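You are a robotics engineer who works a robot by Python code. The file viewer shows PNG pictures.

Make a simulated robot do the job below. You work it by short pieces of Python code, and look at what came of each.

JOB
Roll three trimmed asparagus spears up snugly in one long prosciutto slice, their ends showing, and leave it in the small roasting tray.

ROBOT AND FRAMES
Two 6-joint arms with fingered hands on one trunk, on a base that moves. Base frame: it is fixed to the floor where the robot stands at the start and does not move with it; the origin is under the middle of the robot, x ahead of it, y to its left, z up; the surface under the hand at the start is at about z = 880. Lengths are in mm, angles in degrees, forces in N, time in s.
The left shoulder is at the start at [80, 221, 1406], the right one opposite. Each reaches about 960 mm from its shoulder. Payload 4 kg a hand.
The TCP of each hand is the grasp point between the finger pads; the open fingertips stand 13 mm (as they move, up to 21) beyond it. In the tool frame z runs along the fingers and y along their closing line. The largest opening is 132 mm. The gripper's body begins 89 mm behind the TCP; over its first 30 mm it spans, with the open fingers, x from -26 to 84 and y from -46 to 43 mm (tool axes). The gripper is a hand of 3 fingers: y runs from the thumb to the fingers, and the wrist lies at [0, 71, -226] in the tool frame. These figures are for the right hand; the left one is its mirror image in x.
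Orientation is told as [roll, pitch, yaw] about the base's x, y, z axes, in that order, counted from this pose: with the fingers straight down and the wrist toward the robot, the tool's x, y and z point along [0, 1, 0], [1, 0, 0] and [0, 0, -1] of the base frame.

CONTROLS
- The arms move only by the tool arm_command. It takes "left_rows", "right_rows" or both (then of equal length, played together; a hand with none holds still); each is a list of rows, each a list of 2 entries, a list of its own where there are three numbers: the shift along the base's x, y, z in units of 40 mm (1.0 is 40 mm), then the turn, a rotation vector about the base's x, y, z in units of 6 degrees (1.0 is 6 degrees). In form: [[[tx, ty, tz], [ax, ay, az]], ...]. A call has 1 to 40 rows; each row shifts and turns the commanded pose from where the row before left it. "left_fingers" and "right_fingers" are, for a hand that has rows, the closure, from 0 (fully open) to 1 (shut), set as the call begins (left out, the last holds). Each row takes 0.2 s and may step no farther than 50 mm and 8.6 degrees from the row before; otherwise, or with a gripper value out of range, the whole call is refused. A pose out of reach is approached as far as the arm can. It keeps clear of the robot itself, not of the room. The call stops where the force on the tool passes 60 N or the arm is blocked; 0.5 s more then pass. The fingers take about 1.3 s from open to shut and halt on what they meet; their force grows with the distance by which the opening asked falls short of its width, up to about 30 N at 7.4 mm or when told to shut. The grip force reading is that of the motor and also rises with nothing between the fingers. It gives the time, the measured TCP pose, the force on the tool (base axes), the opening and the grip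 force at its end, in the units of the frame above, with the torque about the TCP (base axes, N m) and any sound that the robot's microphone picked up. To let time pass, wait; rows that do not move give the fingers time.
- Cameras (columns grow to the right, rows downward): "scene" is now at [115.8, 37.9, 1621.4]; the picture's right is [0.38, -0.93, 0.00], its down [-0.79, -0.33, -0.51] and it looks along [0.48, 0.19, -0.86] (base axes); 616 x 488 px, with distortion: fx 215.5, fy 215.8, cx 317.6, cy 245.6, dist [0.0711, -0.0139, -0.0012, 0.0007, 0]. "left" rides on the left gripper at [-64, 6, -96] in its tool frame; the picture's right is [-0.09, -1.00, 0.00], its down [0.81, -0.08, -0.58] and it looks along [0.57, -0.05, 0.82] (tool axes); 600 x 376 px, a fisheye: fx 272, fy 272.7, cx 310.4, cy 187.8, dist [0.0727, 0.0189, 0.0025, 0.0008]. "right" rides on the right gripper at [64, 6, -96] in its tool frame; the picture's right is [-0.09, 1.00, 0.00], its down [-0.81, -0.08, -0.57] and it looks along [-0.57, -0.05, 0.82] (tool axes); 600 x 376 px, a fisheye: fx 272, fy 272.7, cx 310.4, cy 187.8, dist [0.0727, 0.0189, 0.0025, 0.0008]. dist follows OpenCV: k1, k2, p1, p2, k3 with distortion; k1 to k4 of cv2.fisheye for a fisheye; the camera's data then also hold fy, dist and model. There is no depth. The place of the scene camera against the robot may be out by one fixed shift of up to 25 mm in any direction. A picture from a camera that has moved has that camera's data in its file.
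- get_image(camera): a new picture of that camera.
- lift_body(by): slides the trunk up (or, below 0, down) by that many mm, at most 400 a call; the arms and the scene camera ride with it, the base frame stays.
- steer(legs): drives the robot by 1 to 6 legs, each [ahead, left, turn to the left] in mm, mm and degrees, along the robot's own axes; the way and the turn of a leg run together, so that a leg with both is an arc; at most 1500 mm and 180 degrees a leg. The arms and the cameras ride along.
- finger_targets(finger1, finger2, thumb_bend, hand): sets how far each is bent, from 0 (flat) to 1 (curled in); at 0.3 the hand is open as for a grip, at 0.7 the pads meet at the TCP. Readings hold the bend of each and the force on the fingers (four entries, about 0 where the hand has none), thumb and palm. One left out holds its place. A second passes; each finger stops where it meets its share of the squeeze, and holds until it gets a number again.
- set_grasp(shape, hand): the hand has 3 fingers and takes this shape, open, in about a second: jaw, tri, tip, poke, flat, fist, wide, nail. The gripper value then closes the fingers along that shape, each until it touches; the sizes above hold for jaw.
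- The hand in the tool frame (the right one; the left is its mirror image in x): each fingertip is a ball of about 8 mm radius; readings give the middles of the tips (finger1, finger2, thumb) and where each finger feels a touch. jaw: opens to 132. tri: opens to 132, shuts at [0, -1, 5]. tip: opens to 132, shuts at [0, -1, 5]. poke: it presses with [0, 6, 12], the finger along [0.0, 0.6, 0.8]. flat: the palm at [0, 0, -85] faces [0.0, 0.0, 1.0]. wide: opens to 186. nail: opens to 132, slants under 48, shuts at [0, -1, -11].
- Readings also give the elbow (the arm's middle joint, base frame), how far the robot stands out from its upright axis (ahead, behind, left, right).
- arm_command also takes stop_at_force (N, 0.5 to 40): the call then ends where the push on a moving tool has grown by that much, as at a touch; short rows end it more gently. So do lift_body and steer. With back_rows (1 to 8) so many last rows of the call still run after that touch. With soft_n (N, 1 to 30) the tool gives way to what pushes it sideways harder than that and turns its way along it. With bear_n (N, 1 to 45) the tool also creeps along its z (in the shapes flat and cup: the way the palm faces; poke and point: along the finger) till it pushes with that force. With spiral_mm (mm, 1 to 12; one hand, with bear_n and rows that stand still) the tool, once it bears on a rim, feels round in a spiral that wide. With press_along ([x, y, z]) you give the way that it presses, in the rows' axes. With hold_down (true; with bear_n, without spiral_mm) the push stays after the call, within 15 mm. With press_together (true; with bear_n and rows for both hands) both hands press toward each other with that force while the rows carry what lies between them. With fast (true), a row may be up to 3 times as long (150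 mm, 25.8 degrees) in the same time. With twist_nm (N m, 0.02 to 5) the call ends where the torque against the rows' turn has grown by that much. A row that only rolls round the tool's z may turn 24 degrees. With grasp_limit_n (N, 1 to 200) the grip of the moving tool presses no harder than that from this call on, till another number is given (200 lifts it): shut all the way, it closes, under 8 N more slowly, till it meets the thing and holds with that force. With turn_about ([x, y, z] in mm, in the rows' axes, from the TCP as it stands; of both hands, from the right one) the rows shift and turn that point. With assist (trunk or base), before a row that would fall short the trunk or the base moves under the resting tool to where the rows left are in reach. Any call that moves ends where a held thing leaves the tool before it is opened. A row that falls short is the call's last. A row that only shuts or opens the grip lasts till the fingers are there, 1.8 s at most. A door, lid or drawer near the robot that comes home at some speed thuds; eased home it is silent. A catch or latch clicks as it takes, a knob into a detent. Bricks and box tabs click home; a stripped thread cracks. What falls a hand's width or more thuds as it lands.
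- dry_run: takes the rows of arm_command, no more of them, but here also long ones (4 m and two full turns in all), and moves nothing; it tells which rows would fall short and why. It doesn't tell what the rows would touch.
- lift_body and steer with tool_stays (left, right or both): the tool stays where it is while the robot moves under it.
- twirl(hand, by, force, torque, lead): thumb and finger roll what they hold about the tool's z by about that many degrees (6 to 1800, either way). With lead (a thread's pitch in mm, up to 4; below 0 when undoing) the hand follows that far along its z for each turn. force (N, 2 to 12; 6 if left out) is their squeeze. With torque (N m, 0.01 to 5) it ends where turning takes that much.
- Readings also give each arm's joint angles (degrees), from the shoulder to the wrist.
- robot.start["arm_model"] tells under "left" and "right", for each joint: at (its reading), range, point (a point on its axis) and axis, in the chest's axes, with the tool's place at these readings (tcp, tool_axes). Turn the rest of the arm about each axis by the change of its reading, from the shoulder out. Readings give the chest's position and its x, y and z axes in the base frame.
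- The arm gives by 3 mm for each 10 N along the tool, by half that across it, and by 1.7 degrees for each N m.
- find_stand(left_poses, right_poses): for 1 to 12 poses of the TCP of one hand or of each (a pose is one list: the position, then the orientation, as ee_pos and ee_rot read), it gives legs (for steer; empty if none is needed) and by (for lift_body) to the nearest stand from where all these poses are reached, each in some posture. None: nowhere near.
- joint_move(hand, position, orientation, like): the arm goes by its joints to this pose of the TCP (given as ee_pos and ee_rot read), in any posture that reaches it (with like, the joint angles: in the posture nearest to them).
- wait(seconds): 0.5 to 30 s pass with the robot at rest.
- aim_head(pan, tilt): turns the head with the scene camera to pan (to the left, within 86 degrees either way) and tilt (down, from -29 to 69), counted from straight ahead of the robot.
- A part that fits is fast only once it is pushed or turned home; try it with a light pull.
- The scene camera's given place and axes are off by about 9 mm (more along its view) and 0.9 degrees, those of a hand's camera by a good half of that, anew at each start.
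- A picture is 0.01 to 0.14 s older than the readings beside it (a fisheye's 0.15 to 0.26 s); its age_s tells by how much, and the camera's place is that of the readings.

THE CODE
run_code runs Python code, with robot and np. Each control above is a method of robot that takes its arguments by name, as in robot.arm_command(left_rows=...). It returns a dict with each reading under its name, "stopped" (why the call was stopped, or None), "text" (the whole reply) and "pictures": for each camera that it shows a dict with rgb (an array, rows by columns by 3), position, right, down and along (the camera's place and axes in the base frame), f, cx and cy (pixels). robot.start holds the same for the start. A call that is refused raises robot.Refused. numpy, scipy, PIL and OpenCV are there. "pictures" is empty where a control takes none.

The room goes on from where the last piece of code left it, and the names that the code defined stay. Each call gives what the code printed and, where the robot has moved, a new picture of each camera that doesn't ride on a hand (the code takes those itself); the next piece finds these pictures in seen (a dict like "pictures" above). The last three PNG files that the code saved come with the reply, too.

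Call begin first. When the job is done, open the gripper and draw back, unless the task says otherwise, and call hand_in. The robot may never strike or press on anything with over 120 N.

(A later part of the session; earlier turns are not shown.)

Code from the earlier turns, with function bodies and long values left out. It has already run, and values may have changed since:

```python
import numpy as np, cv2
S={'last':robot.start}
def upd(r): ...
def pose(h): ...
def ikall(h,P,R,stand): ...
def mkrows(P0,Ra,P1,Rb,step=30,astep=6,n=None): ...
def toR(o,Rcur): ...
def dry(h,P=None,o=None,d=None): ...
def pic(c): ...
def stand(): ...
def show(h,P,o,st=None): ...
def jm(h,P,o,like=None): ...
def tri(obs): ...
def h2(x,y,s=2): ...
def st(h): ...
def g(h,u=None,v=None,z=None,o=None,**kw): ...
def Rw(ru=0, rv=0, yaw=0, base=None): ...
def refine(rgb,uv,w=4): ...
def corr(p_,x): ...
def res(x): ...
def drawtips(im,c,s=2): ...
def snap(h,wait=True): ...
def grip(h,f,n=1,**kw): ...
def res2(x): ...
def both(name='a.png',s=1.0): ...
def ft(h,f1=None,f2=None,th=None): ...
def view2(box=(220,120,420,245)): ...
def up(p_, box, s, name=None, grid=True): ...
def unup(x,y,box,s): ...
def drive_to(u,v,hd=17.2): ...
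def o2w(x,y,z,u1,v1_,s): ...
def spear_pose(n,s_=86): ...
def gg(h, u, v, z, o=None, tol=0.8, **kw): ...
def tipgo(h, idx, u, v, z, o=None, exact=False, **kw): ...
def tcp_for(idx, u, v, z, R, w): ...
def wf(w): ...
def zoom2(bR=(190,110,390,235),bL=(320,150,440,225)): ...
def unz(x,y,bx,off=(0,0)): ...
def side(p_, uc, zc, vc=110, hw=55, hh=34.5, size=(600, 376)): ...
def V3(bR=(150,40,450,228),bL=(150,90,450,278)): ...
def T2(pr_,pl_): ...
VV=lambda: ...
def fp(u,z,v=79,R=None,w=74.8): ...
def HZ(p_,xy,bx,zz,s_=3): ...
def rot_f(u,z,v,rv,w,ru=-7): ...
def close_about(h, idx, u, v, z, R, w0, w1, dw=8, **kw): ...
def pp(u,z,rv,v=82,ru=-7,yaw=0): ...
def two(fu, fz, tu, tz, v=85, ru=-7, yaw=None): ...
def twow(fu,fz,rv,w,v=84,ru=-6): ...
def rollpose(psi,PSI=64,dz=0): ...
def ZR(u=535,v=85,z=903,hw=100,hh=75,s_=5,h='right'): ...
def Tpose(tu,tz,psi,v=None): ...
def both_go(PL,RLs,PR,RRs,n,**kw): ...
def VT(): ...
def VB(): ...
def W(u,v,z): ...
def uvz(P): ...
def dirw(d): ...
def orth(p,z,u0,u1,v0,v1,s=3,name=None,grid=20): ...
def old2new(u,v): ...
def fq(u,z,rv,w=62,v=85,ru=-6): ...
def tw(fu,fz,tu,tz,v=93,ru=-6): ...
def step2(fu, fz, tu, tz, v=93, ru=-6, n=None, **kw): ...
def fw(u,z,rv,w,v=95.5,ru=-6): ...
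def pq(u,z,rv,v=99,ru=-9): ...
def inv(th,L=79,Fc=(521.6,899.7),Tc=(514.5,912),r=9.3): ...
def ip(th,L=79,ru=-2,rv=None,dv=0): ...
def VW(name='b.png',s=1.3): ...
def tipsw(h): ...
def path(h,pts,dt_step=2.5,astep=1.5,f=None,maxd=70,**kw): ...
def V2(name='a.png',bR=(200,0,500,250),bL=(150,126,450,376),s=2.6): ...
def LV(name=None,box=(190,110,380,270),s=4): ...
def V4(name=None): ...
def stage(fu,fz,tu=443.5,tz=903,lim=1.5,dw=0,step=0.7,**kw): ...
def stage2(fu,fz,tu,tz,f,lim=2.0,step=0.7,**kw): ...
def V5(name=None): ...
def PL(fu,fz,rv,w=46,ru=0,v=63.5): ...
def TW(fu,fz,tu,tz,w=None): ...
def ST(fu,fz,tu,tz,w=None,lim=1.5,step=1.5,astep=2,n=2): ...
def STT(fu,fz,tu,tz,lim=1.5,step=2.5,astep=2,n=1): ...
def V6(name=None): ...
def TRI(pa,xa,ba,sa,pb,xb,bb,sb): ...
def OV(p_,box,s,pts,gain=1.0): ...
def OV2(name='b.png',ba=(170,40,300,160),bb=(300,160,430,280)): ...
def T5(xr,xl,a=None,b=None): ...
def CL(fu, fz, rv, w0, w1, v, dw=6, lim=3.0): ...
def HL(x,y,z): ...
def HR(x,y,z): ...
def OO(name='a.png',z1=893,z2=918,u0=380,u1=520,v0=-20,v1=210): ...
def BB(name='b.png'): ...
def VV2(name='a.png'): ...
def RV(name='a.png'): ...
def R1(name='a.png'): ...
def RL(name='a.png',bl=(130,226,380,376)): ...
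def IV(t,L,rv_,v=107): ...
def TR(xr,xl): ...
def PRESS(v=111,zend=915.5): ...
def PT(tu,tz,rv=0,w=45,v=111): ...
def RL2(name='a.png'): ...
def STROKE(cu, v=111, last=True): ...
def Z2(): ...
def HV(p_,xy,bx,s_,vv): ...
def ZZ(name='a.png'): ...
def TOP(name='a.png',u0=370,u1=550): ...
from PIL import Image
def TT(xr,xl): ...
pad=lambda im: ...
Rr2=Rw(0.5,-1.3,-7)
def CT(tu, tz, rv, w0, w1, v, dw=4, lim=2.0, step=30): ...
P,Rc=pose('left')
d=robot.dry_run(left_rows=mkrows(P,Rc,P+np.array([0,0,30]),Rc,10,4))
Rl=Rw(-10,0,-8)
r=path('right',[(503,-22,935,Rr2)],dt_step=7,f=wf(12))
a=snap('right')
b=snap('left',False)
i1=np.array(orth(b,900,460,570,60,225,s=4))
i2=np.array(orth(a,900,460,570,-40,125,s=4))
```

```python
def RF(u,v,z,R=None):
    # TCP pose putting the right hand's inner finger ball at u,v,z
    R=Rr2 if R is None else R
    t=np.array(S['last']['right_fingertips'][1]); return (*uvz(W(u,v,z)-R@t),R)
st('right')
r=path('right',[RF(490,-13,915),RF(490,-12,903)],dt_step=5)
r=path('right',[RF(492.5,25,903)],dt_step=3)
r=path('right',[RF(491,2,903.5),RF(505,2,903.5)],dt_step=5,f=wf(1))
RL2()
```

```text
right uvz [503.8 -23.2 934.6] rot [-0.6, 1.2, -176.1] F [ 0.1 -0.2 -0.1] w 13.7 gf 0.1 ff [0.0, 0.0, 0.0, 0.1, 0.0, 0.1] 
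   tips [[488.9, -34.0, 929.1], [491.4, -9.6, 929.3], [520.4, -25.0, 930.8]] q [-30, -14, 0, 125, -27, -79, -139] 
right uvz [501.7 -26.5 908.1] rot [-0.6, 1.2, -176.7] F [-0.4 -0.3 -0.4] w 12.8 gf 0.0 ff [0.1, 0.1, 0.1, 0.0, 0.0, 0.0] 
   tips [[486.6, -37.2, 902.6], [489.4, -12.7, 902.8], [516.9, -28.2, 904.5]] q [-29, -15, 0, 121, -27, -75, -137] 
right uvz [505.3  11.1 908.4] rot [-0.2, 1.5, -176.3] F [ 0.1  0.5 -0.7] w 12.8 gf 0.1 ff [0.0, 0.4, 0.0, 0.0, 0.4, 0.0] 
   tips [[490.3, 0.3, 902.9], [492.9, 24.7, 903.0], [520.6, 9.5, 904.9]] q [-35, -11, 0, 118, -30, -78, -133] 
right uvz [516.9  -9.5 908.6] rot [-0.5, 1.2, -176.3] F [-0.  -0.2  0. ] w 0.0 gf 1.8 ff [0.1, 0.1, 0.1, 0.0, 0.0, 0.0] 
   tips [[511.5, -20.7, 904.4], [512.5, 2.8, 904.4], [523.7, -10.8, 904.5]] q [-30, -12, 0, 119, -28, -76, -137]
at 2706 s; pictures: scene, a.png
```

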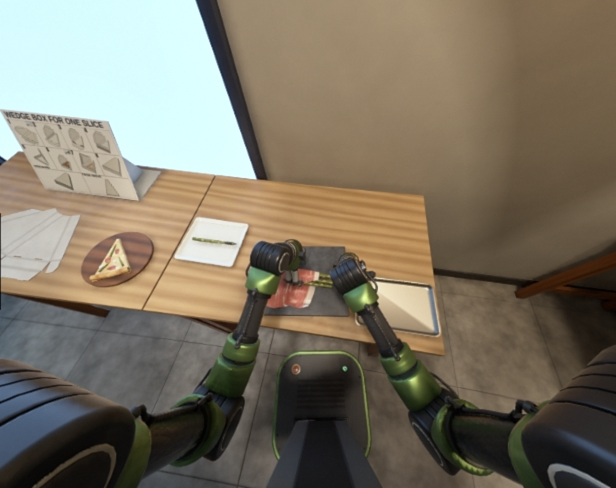

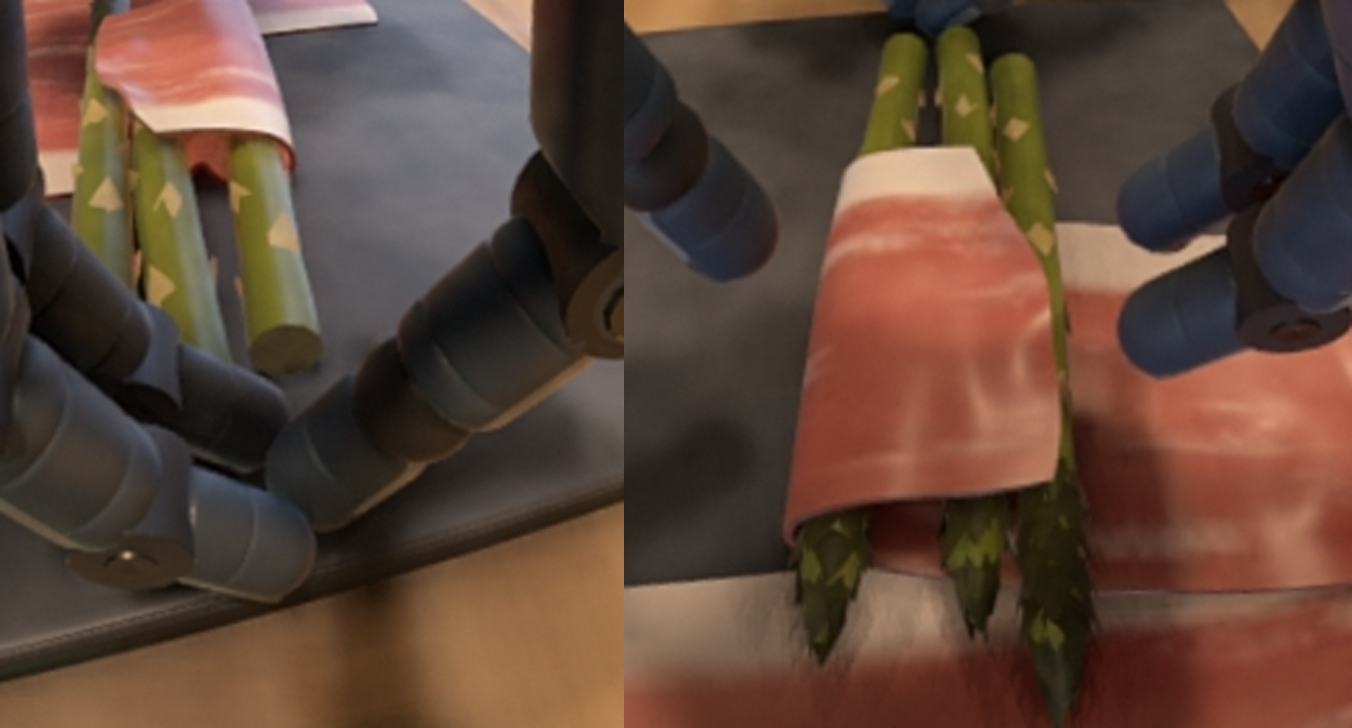

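```python
bR=(180,20,420,300)
print('F butt',HZ(S['R'],(286,348),bR,899,2.6))
bL=(170,116,430,376)
for nm,xy in (('F',(905,42)),('T',(958,36)),('R',(1012,62))): print(nm,HZ(S['L'],(xy[0]-624,xy[1]),bL,904,2.8))
for nm,xy in (('F',(822,662)),('T',(975,635)),('R',(1058,728))): print(nm,HZ(S['L'],(xy[0]-624,xy[1]),bL,900,2.8))
```

```text
F butt [527.2  21.8 899. ]
F [524.5  21.  904. ]
T [507.7  18.1 904. ]
R [492.  33. 904.]
F [540.1 196.3 900. ]
T [514.1 192.3 900. ]
R [501.6 209.  900. ]
at 2706 s; pictures: none, as the robot has not moved
```

```python
r=path('right',[RF(508,3,903.3),RF(508.5,26,903.3)],dt_step=3)
r=path('right',[RF(508,5,903.3),RF(526,5,903.3)],dt_step=5)
r=path('right',[RF(527,26,903.3)],dt_step=3)
r=path('right',[RF(526,12,906),RF(526,12,940)],dt_step=7)
a=snap('right'); b=snap('left',False); S['R'],S['L']=a,b
i1=np.array(orth(b,900,460,570,60,225,s=4)); i2=np.array(orth(a,900,460,570,-10,155,s=4))
Image.fromarray(np.hstack([np.clip(i1*1.4,0,255).astype(np.uint8),i2])).save('a.png'); print(uvz(a['position']))
```

```text
right uvz [511.9  12.2 908.3] rot [-0.5, 1.2, -176.8] F [ 1.2 -1.  -0.4] w 0.0 gf 1.7 ff [0.1, 0.6, 0.0, 0.1, 0.1, 0.1] 
   tips [[506.4, 1.0, 904.1], [507.6, 24.6, 904.1], [518.7, 10.8, 904.2]] q [-34, -10, 0, 117, -30, -78, -133] 
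right uvz [529.6  -8.5 907.1] rot [-0.6, 1.2, -176.4] F [-0.6  0.3  0.5] w 0.0 gf 1.6 ff [0.1, 0.0, 0.0, 0.0, 0.1, 0.0] 
   tips [[524.2, -19.7, 902.9], [525.2, 3.9, 902.9], [536.4, -9.8, 903.0]] q [-29, -10, 0, 117, -27, -75, -138] 
right uvz [532.8  14.4 907.2] rot [-0.6, 1.2, -176.4] F [ 0.1 -0.2  0.8] w 0.0 gf 1.4 ff [0.0, 0.0, 0.0, 0.0, 0.0, 0.0] 
   tips [[527.4, 3.2, 903.0], [528.5, 26.8, 903.0], [539.6, 13.1, 903.1]] q [-32, -8, 0, 115, -28, -77, -135] 
right uvz [528.7  -0.2 944. ] rot [-0.4, 1.6, -176.6] F [0.5 0.9 0.1] w 0.0 gf 1.5 ff [0.1, 0.0, 0.0, 0.0, 0.0, 0.2] 
   tips [[523.3, -11.4, 939.8], [524.4, 12.2, 939.7], [535.5, -1.5, 940.0]] q [-30, -8, 0, 121, -28, -82, -139] 
[ 515.24228761  -58.33891089 1032.78050367]
at 2716 s; pictures: scene, a.png
```

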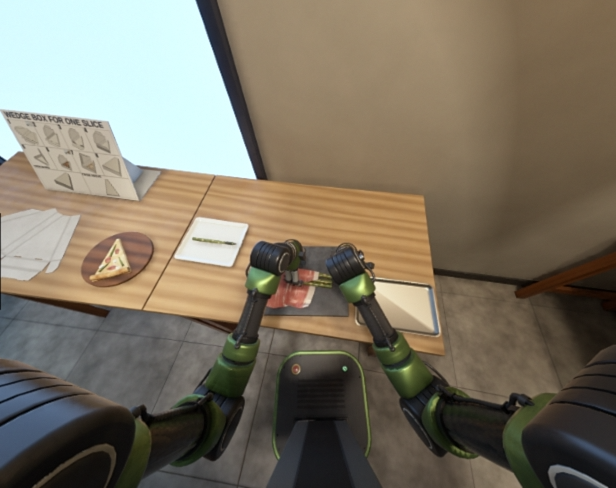

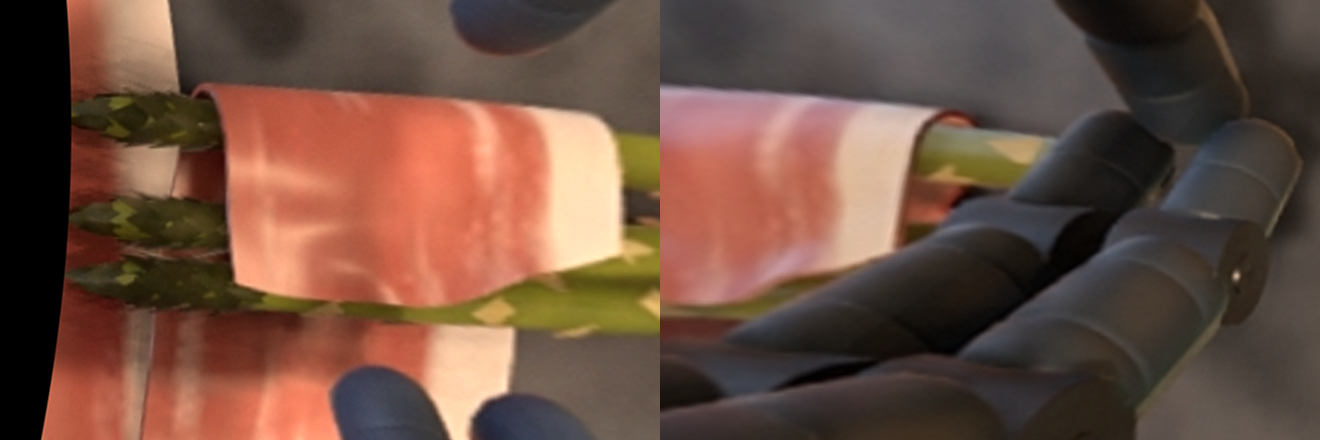

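```python
YL=-4.5
g('right',520,-25,960,None)
r=path('left',[PL(476,925,0,w=66,v=130),PL(477,907,0,w=66,v=130)],dt_step=5,astep=2,f=wf(66),grasp_limit_n=1.5)
r=path('left',[PL(497,906.5,0,w=66,v=129)],dt_step=2.5)
def LO(name='a.png',z=902,u0=400,u1=590,v0=10,v1=225,gain=1.4):
    a=snap('right'); b=snap('left',False); S['R'],S['L']=a,b
    i1=np.clip(np.array(orth(b,z,u0,u1,v0,v1,s=3.6))*gain,0,255).astype(np.uint8)
    i2=up(a,(150,0,450,300),1); i2=cv2.resize(i2,(i1.shape[0],i1.shape[0]),interpolation=cv2.INTER_CUBIC)
    Image.fromarray(np.hstack([i1,i2])).save(name)
LO()
```

```text
right uvz [521.6 -24.5 960.5] rot [-0.5, 1.6, -176.5] F [-0.5  0.6  0.3] w 0.0 gf 1.2 ff [0.1, 0.0, 0.0, 0.0, 0.1, 0.1] 
   tips [[516.2, -35.7, 956.3], [517.2, -12.1, 956.2], [528.4, -25.8, 956.5]] q [-28, -11, 0, 126, -26, -83, -143] 
left uvz [519.  125.9 911.9] rot [0.0, 0.0, -173.9] F [ 0.4 -0.3  0.7] w 65.2 gf 0.0 ff [0.1, 0.0, 0.0, 0.0, 0.0, 0.0] 
   tips [[479.1, 140.8, 906.9], [477.2, 117.2, 907.3], [560.4, 123.3, 908.6]] q [-30, -8, 0, 116, -12, -70, -161] 
left uvz [535.3 126.3 912.4] rot [0.1, 0.0, -174.0] F [-1.3 -0.1  1.4] w 66.1 gf 0.0 ff [0.0, 1.2, 0.0, 0.0, 0.1, 0.0] 
   tips [[495.4, 141.3, 907.4], [492.3, 117.8, 906.4], [576.7, 123.7, 909.1]] q [-28, -6, 0, 114, -12, -70, -163]
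at 2722 s; pictures: scene, a.png
```

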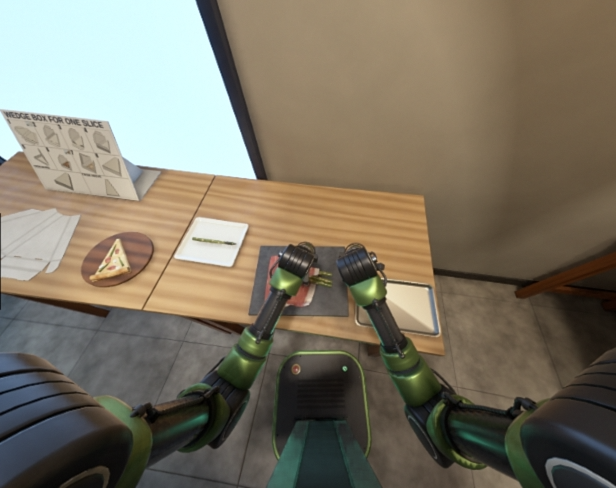

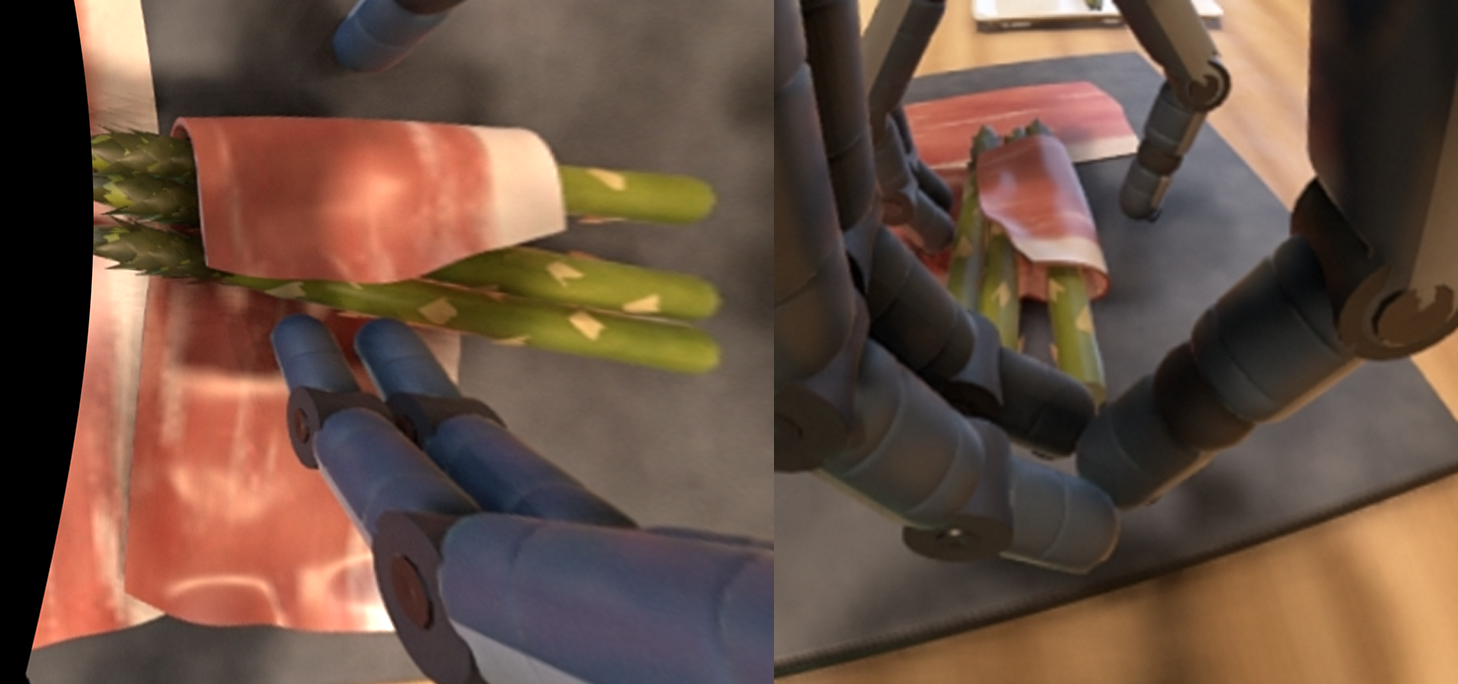

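```python
CL(494,907,0,66,58,129,dw=4,lim=1.5)
Rr3=Rw(3,-1.3,-4)
def RT(tu,tv,tz,w,R=None):
    R=Rr3 if R is None else R
    return (*tcp_for(2,tu,tv,tz,R,w),R)
r=path('right',[(518,10,945,Rr3)],dt_step=8,f=wf(70))
r=path('right',[RT(560,42,930,70),RT(560,42,905.5,70)],dt_step=6)
LO()
```

```text
62 [493.3 129.7 905.2] [572.  123.1 906.2] [0.1, 0.2, 0.0, 0.0, 0.0, 0.1] None
58 [495.1 128.9 907.2] [570.2 123.7 907.6] [0.1, 0.2, 0.0, 0.0, 0.0, 0.0] None
right uvz [517.6   9.1 945.2] rot [-2.8, 1.2, -173.6] F [0.3 0.8 0.6] w 70.3 gf 0.1 ff [0.0, 0.0, 0.0, 0.1, 0.0, 0.0] 
   tips [[474.3, 0.9, 937.7], [476.1, 23.6, 939.7], [561.4, 7.1, 941.7]] q [-31, -10, 0, 123, -25, -80, -140] 
right uvz [517.3  44.5 909.4] rot [-2.9, 1.2, -173.9] F [ 0.2 -0.4  1.3] w 70.3 gf 0.0 ff [1.1, 0.0, 0.0, 0.1, 0.1, 0.0] 
   tips [[473.9, 36.6, 901.9], [475.8, 59.3, 903.9], [561.0, 42.3, 905.9]] q [-36, -8, 0, 115, -28, -76, -133]
at 2728 s; pictures: scene, a.png
```

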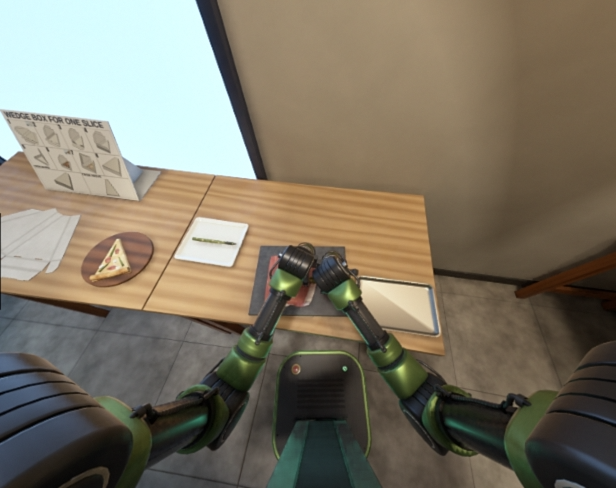

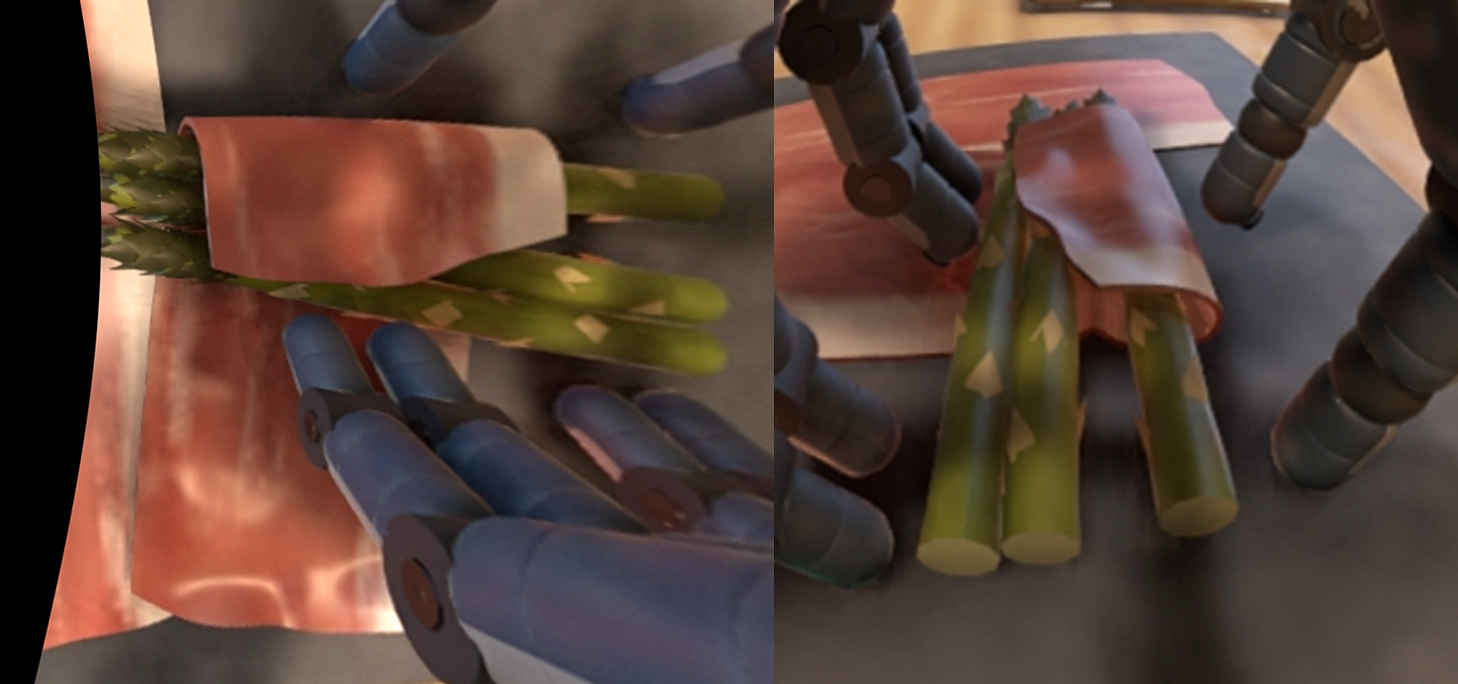

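```python
Rr3=Rw(1.5,-1.3,-4)
def BS(wl,wr,tl=(569,906.5),tr=(560.5,906.5),n=2):
    pl_=PT(tl[0],tl[1],0,w=wl,v=124); pr_=RT(tr[0],42,tr[1],wr)
    a0,Ra=pose('left'); b0,Rb_=pose('right')
    r=upd(robot.arm_command(left_rows=mkrows(a0,Ra,W(*pl_[:3]),pl_[3],50,8,n),right_rows=mkrows(b0,Rb_,W(*pr_[:3]),pr_[3],50,8,n),left_fingers=float(wf(wl)),right_fingers=float(wf(wr)),grasp_limit_n=2.0))
    for h in ('left','right'):
        T_=tipsw(h); print(h,np.round(T_[:2].mean(0),1),np.round(T_[2],1),r[h+'_finger forces'],end=' | ')
    print(r['stopped'], 'reach' if 'out of reach' in r['text'] else '')
for wl,wr in ((57,62),(53,55),(49,49),(45,46)): BS(wl,wr)
LO()
```

```text
left [495.9 128.8 904.1] [570.6 123.2 905.3] [0.0, 0.7, 0.0, 0.1, 0.0, 0.0] | right [481.1  48.9 902.3] [560.8  43.9 904.5] [1.2, 0.0, 0.0, 0.0, 0.0, 0.1] | None 
left [499.1 130.1 907.1] [569.  124.2 909. ] [0.0, 0.3, 0.0, 0.0, 0.0, 0.0] | right [489.7  46.5 902.9] [561.8  41.  905.9] [0.1, 0.1, 0.0, 0.0, 0.1, 0.0] | None 
left [503.6 129.  905.6] [569.6 124.2 906.2] [0.4, 0.3, 0.1, 0.0, 0.0, 0.0] | right [495.6  46.9 903. ] [562.9  42.  906.2] [0.2, 0.1, 0.1, 0.0, 0.0, 0.0] | None 
left [508.7 130.4 905. ] [572.4 125.  904.8] [0.2, 0.7, 0.0, 0.1, 0.0, 0.1] | right [498.9  47.9 900.5] [561.5  44.  904. ] [0.1, 0.0, 0.0, 0.1, 0.1, 0.0] | None
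at 2733 s; pictures: scene, a.png
```

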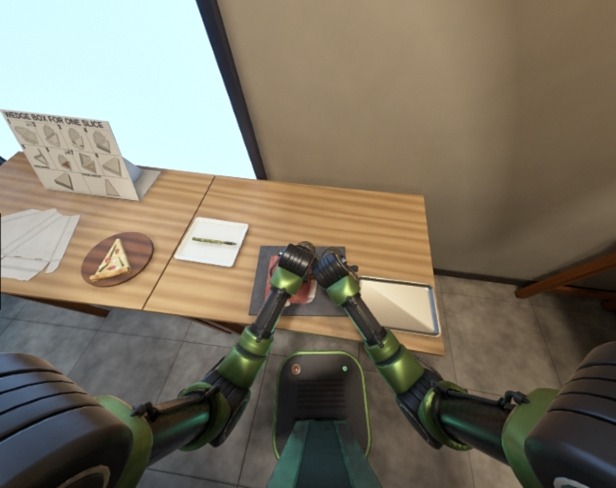

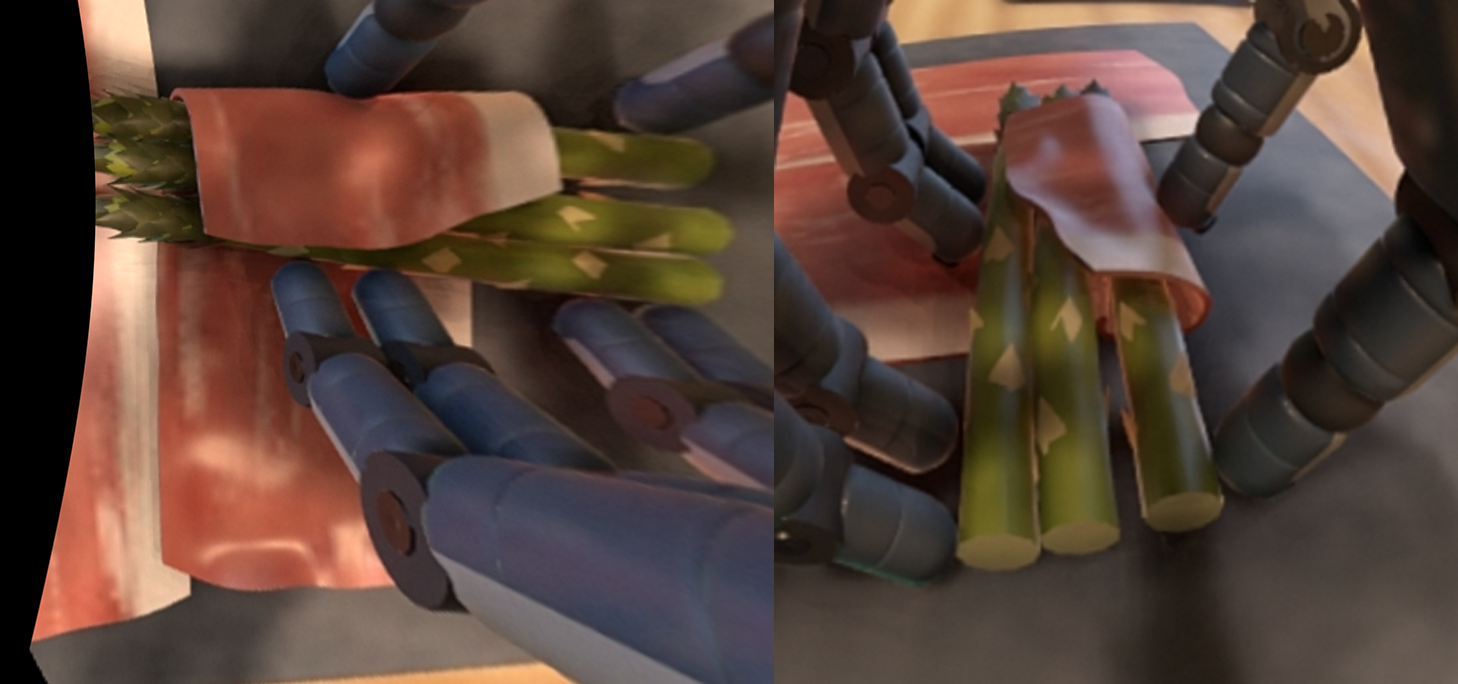

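```python
YL=-1
r=path('left',[PL(505,908,0,w=54,v=130)],dt_step=3,f=wf(54))
r=path('left',[PL(505,900.5,0,w=54,v=130)],dt_step=1.5,stop_at_force=2.5); print(r['stopped'])
Rr3=Rw(1.5,-1.3,-1)
r=path('right',[RT(574,46,907,44)],dt_step=2.5,f=wf(44))
LO()
```

```text
left uvz [538.5 127.8 912.6] rot [-0.1, 0.1, -170.8] F [-0.9 -1.2  0.4] w 52.6 gf 0.1 ff [0.0, 0.1, 0.0, 0.0, 0.0, 0.0] 
   tips [[505.5, 140.1, 907.2], [503.4, 115.9, 908.6], [574.0, 126.8, 908.5]] q [-28, -5, 0, 113, -14, -70, -160] 
left uvz [541.6 130.4 908.2] rot [0.1, 0.1, -170.5] F [-0.6  0.3  0.4] w 53.4 gf 0.0 ff [0.0, 0.4, 0.1, 0.0, 0.1, 0.1] 
   tips [[506.7, 142.8, 903.8], [506.6, 118.3, 904.3], [577.1, 129.6, 904.1]] q [-28, -5, 0, 112, -14, -70, -159] STOP stopped in row 5 (left hand): the force on the tool changed by as much as was asked; the commanded pose now lies on the row's line, as far along as the tool got
stopped in row 5 (left hand): the force on the tool changed by as much as was asked; the commanded pose now lies on the row's line, as far along as the tool got
right uvz [542.1  43.5 911.2] rot [-1.7, 1.3, -170.3] F [-0.5  0.2 -0.5] w 44.4 gf 0.0 ff [0.1, 0.4, 0.0, 0.0, 0.1, 0.0] 
   tips [[512.3, 32.7, 904.6], [511.9, 56.1, 906.3], [573.4, 43.2, 907.8]] q [-33, -5, 0, 112, -25, -75, -139]
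at 2739 s; pictures: scene, a.png
```

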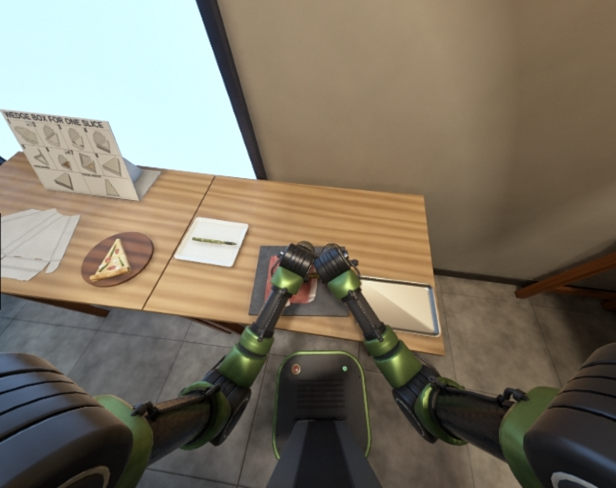

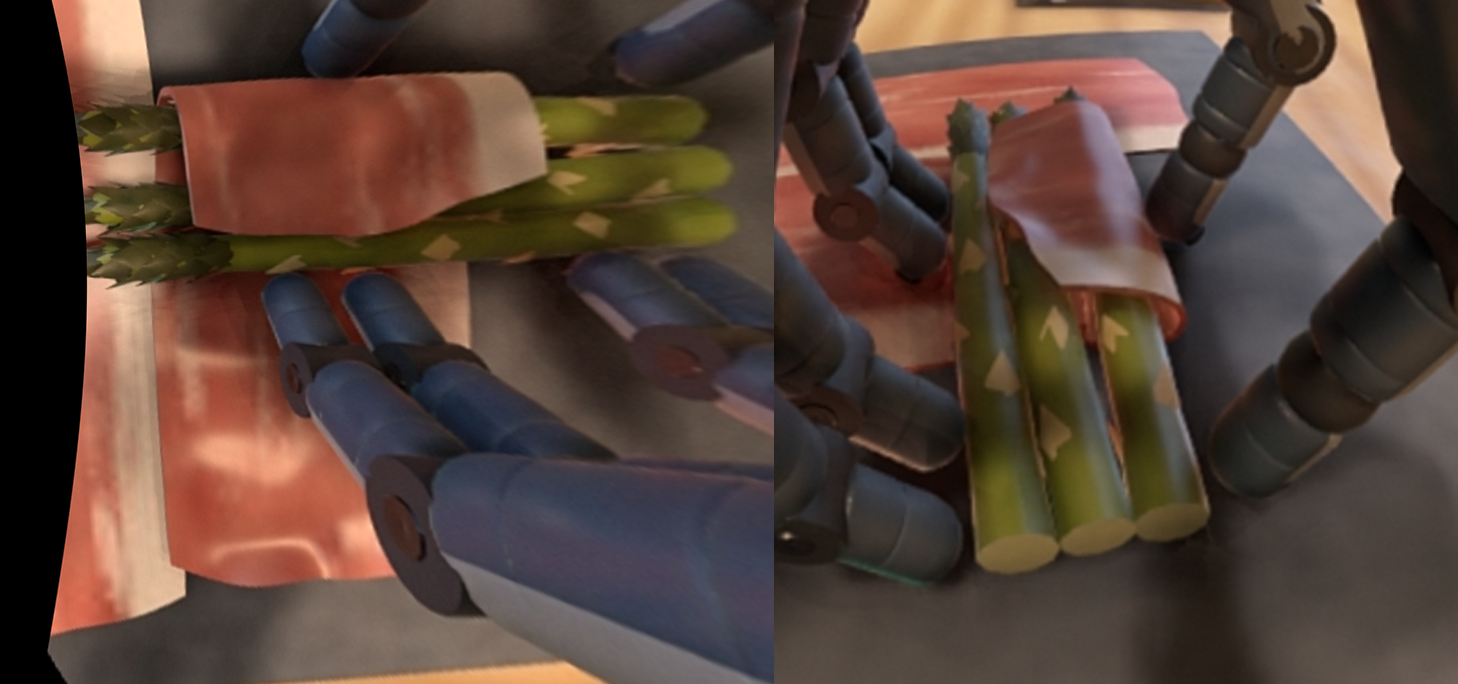

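```python
YL=1.0
r=path('left',[PT(577,906.5,0,w=53,v=132)],dt_step=3)
CT(577,906.5,0,53,43,132,dw=3.5,lim=1.5)
LO()
```

```text
left uvz [542.  129.7 910.4] rot [0.0, -0.2, -168.3] F [ 0.1 -0.1  0. ] w 53.2 gf 0.2 ff [0.1, 0.0, 0.1, 0.0, 0.0, 0.1] 
   tips [[506.6, 140.7, 906.2], [507.2, 116.7, 905.9], [577.3, 131.0, 905.4]] q [-28, -5, 0, 112, -15, -71, -157] 
50 [510.  131.2 903.6] [577.3 131.8 904.5] [0.1, 0.1, 0.1, 0.1, 0.0, 0.1] None
46 [512.2 130.4 905. ] [576.8 131.1 906.9] [0.1, 0.4, 0.0, 0.0, 0.0, 0.0] None
43 [515.8 131.4 904.3] [578.  133.2 905.9] [0.0, 0.7, 0.1, 0.0, 0.0, 0.1] None
at 2743 s; pictures: scene, a.png
```

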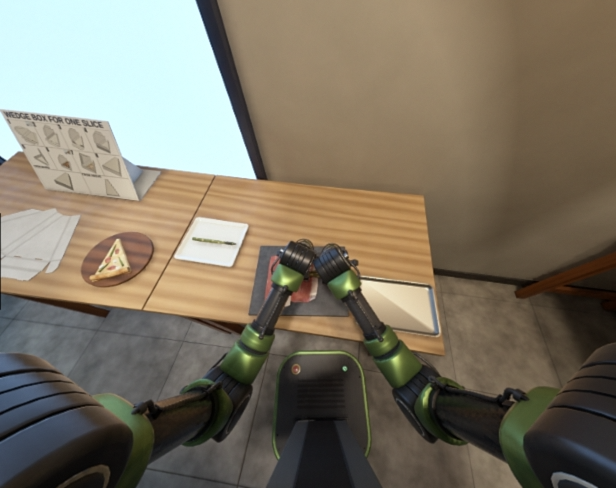

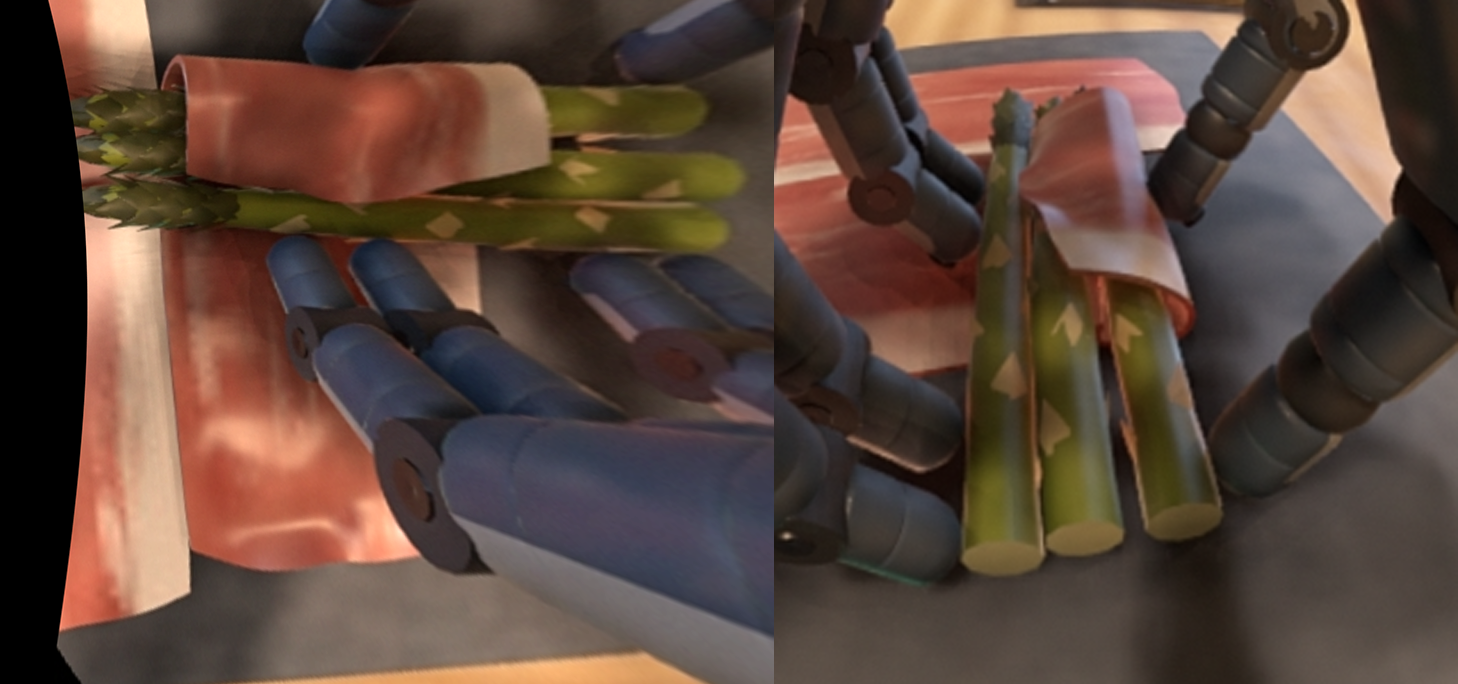

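```python
YL=-1; VL=131
for tu,tz in ((576,907),(572.5,912.5),(567,918),(561,921.5)):
    ST(517,905.5,tu,tz,lim=1.2,step=2,n=1)
LO()
```

```text
left uvz [545.  130.9 911.3] rot [0.0, 0.7, -170.4] F [-0.6 -0.6 -0.8] w 43.5 gf 0.0 ff [0.0, 0.7, 0.0, 0.1, 0.0, 0.1] 
   tips [[515.1, 143.4, 906.4], [516.3, 119.6, 905.2], [575.7, 131.2, 907.3]] q [-28, -4, 0, 112, -14, -70, -159] 
left uvz [545.  131.3 913.5] rot [-0.2, 5.8, -170.6] F [-1.   0.9 -0.7] w 40.9 gf 0.1 ff [0.0, 0.5, 0.0, 0.0, 0.0, 0.0] 
   tips [[518.4, 144.2, 905.8], [517.6, 120.1, 906.1], [574.7, 130.9, 912.6]] q [-29, -8, 0, 115, -17, -64, -157] 
left uvz [541.1 130.9 915.4] rot [0.3, 12.9, -170.3] F [-0.4 -0.4 -0.2] w 38.2 gf 0.7 ff [0.0, 0.3, 0.1, 0.0, 0.0, 0.0] 
   tips [[517.3, 143.3, 903.9], [516.3, 119.8, 904.6], [569.4, 130.6, 918.8]] q [-31, -12, 0, 117, -22, -56, -152] 
left uvz [536.3 132.2 919.3] rot [-0.1, 18.8, -170.3] F [-0.1  0.2  1. ] w 33.6 gf 1.3 ff [0.1, 0.3, 0.1, 0.0, 0.1, 0.1] 
   tips [[514.9, 144.9, 906.7], [514.8, 120.3, 906.5], [560.9, 131.8, 923.2]] q [-34, -16, 0, 118, -29, -50, -146]
at 2749 s; pictures: scene, a.png
```

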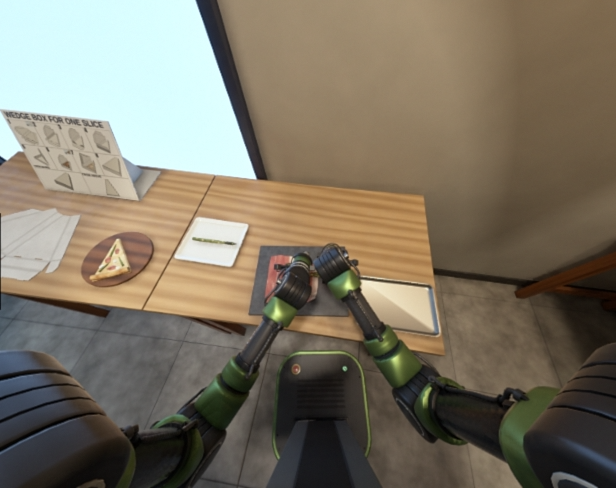

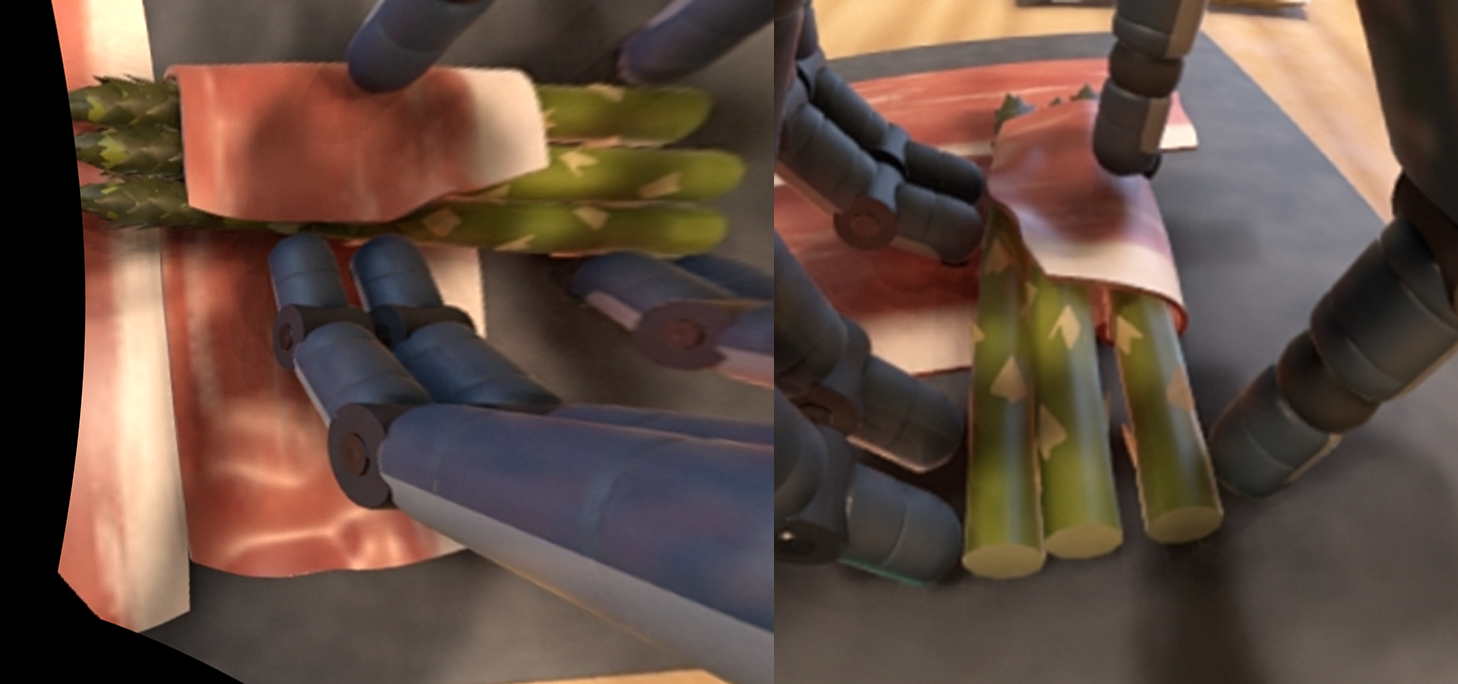

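```python
ST(517,905.5,556,920.5,lim=1.2,step=2,n=1)
r=path('right',[RT(571,45,906.5,41.5)],dt_step=2,f=wf(41),grasp_limit_n=1.2)
LO()
```

```text
left uvz [535.6 130.7 915.7] rot [-0.2, 19.6, -170.5] F [-0.2 -0.4  0.6] w 31.2 gf 0.5 ff [0.0, 0.2, 0.1, 0.1, 0.0, 0.0] 
   tips [[515.1, 142.5, 902.4], [516.2, 119.4, 903.6], [560.2, 130.2, 919.9]] q [-34, -17, 0, 118, -31, -49, -145] 
right uvz [541.8  46.2 910.6] rot [-1.2, 1.3, -170.7] F [ 0.5  0.5 -0.2] w 41.0 gf 0.0 ff [0.1, 0.1, 0.0, 0.1, 0.3, 0.0] 
   tips [[512.7, 35.1, 904.5], [512.7, 58.8, 904.8], [571.5, 45.4, 907.6]] q [-34, -4, 0, 112, -26, -75, -138]
at 2751 s; pictures: scene, a.png
```

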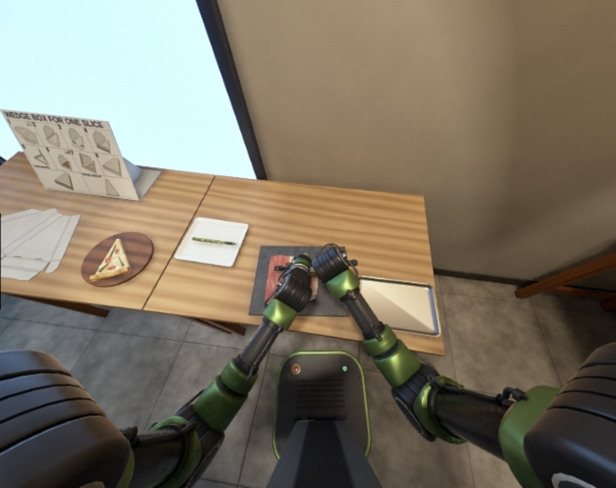

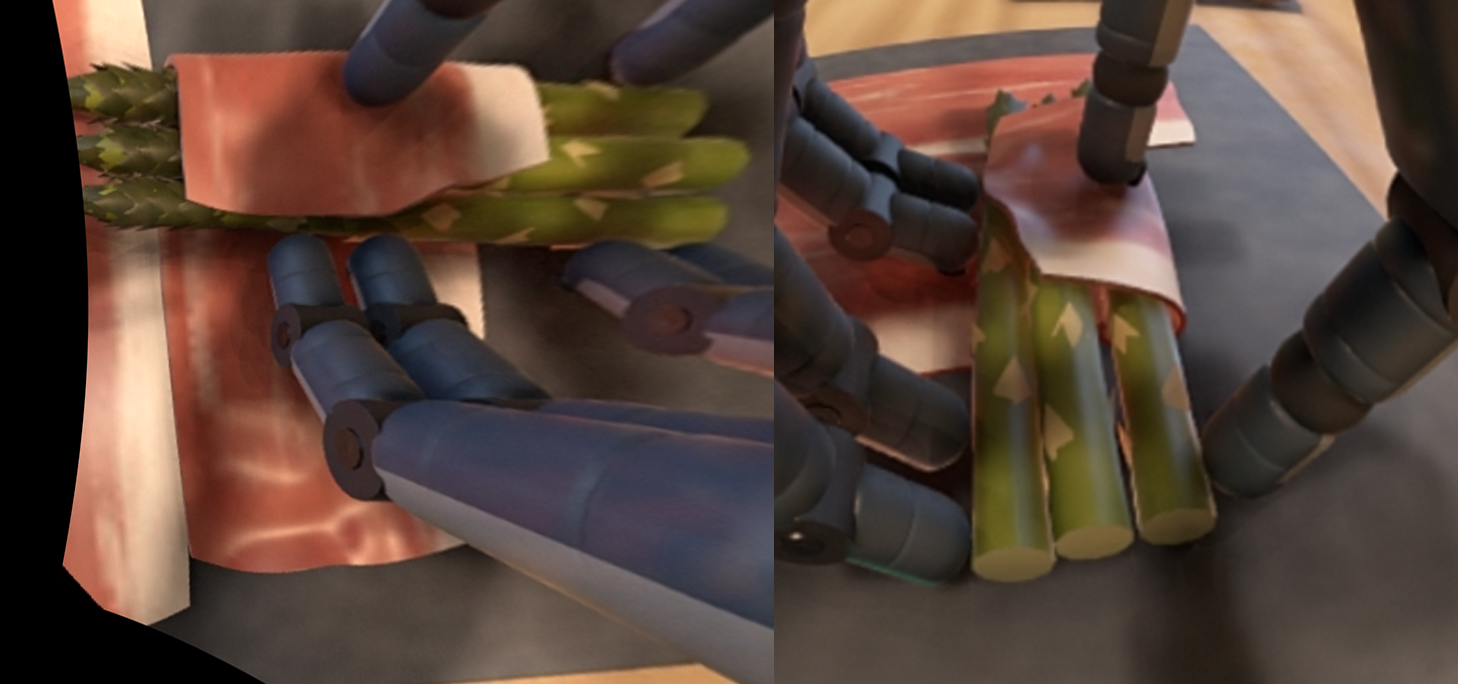

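```python
r=path('right',[RT(572.5,45,906.5,45)],dt_step=2,f=wf(45))
ST(517.5,905.5,551,921,lim=1.2,step=1.5,n=2)
LO(z=905)
```

```text
right uvz [541.6  44.4 909.3] rot [-1.6, 1.1, -170.3] F [0.3 0.3 0.1] w 44.8 gf 0.1 ff [0.0, 0.0, 0.0, 0.0, 0.1, 0.0] 
   tips [[511.2, 32.6, 903.4], [511.2, 57.2, 904.2], [573.6, 44.8, 906.1]] q [-33, -5, 0, 112, -26, -75, -139] 
left uvz [530.7 129.9 917.5] rot [0.4, 23.2, -170.6] F [-0.7 -0.1 -0.5] w 20.9 gf 0.1 ff [0.0, 0.3, 0.0, 0.0, 0.1, 0.1] 
   tips [[516.8, 141.5, 905.3], [515.3, 118.2, 904.5], [551.1, 129.3, 922.1]] q [-35, -19, 0, 118, -35, -45, -140]
at 2754 s; pictures: scene, a.png
```

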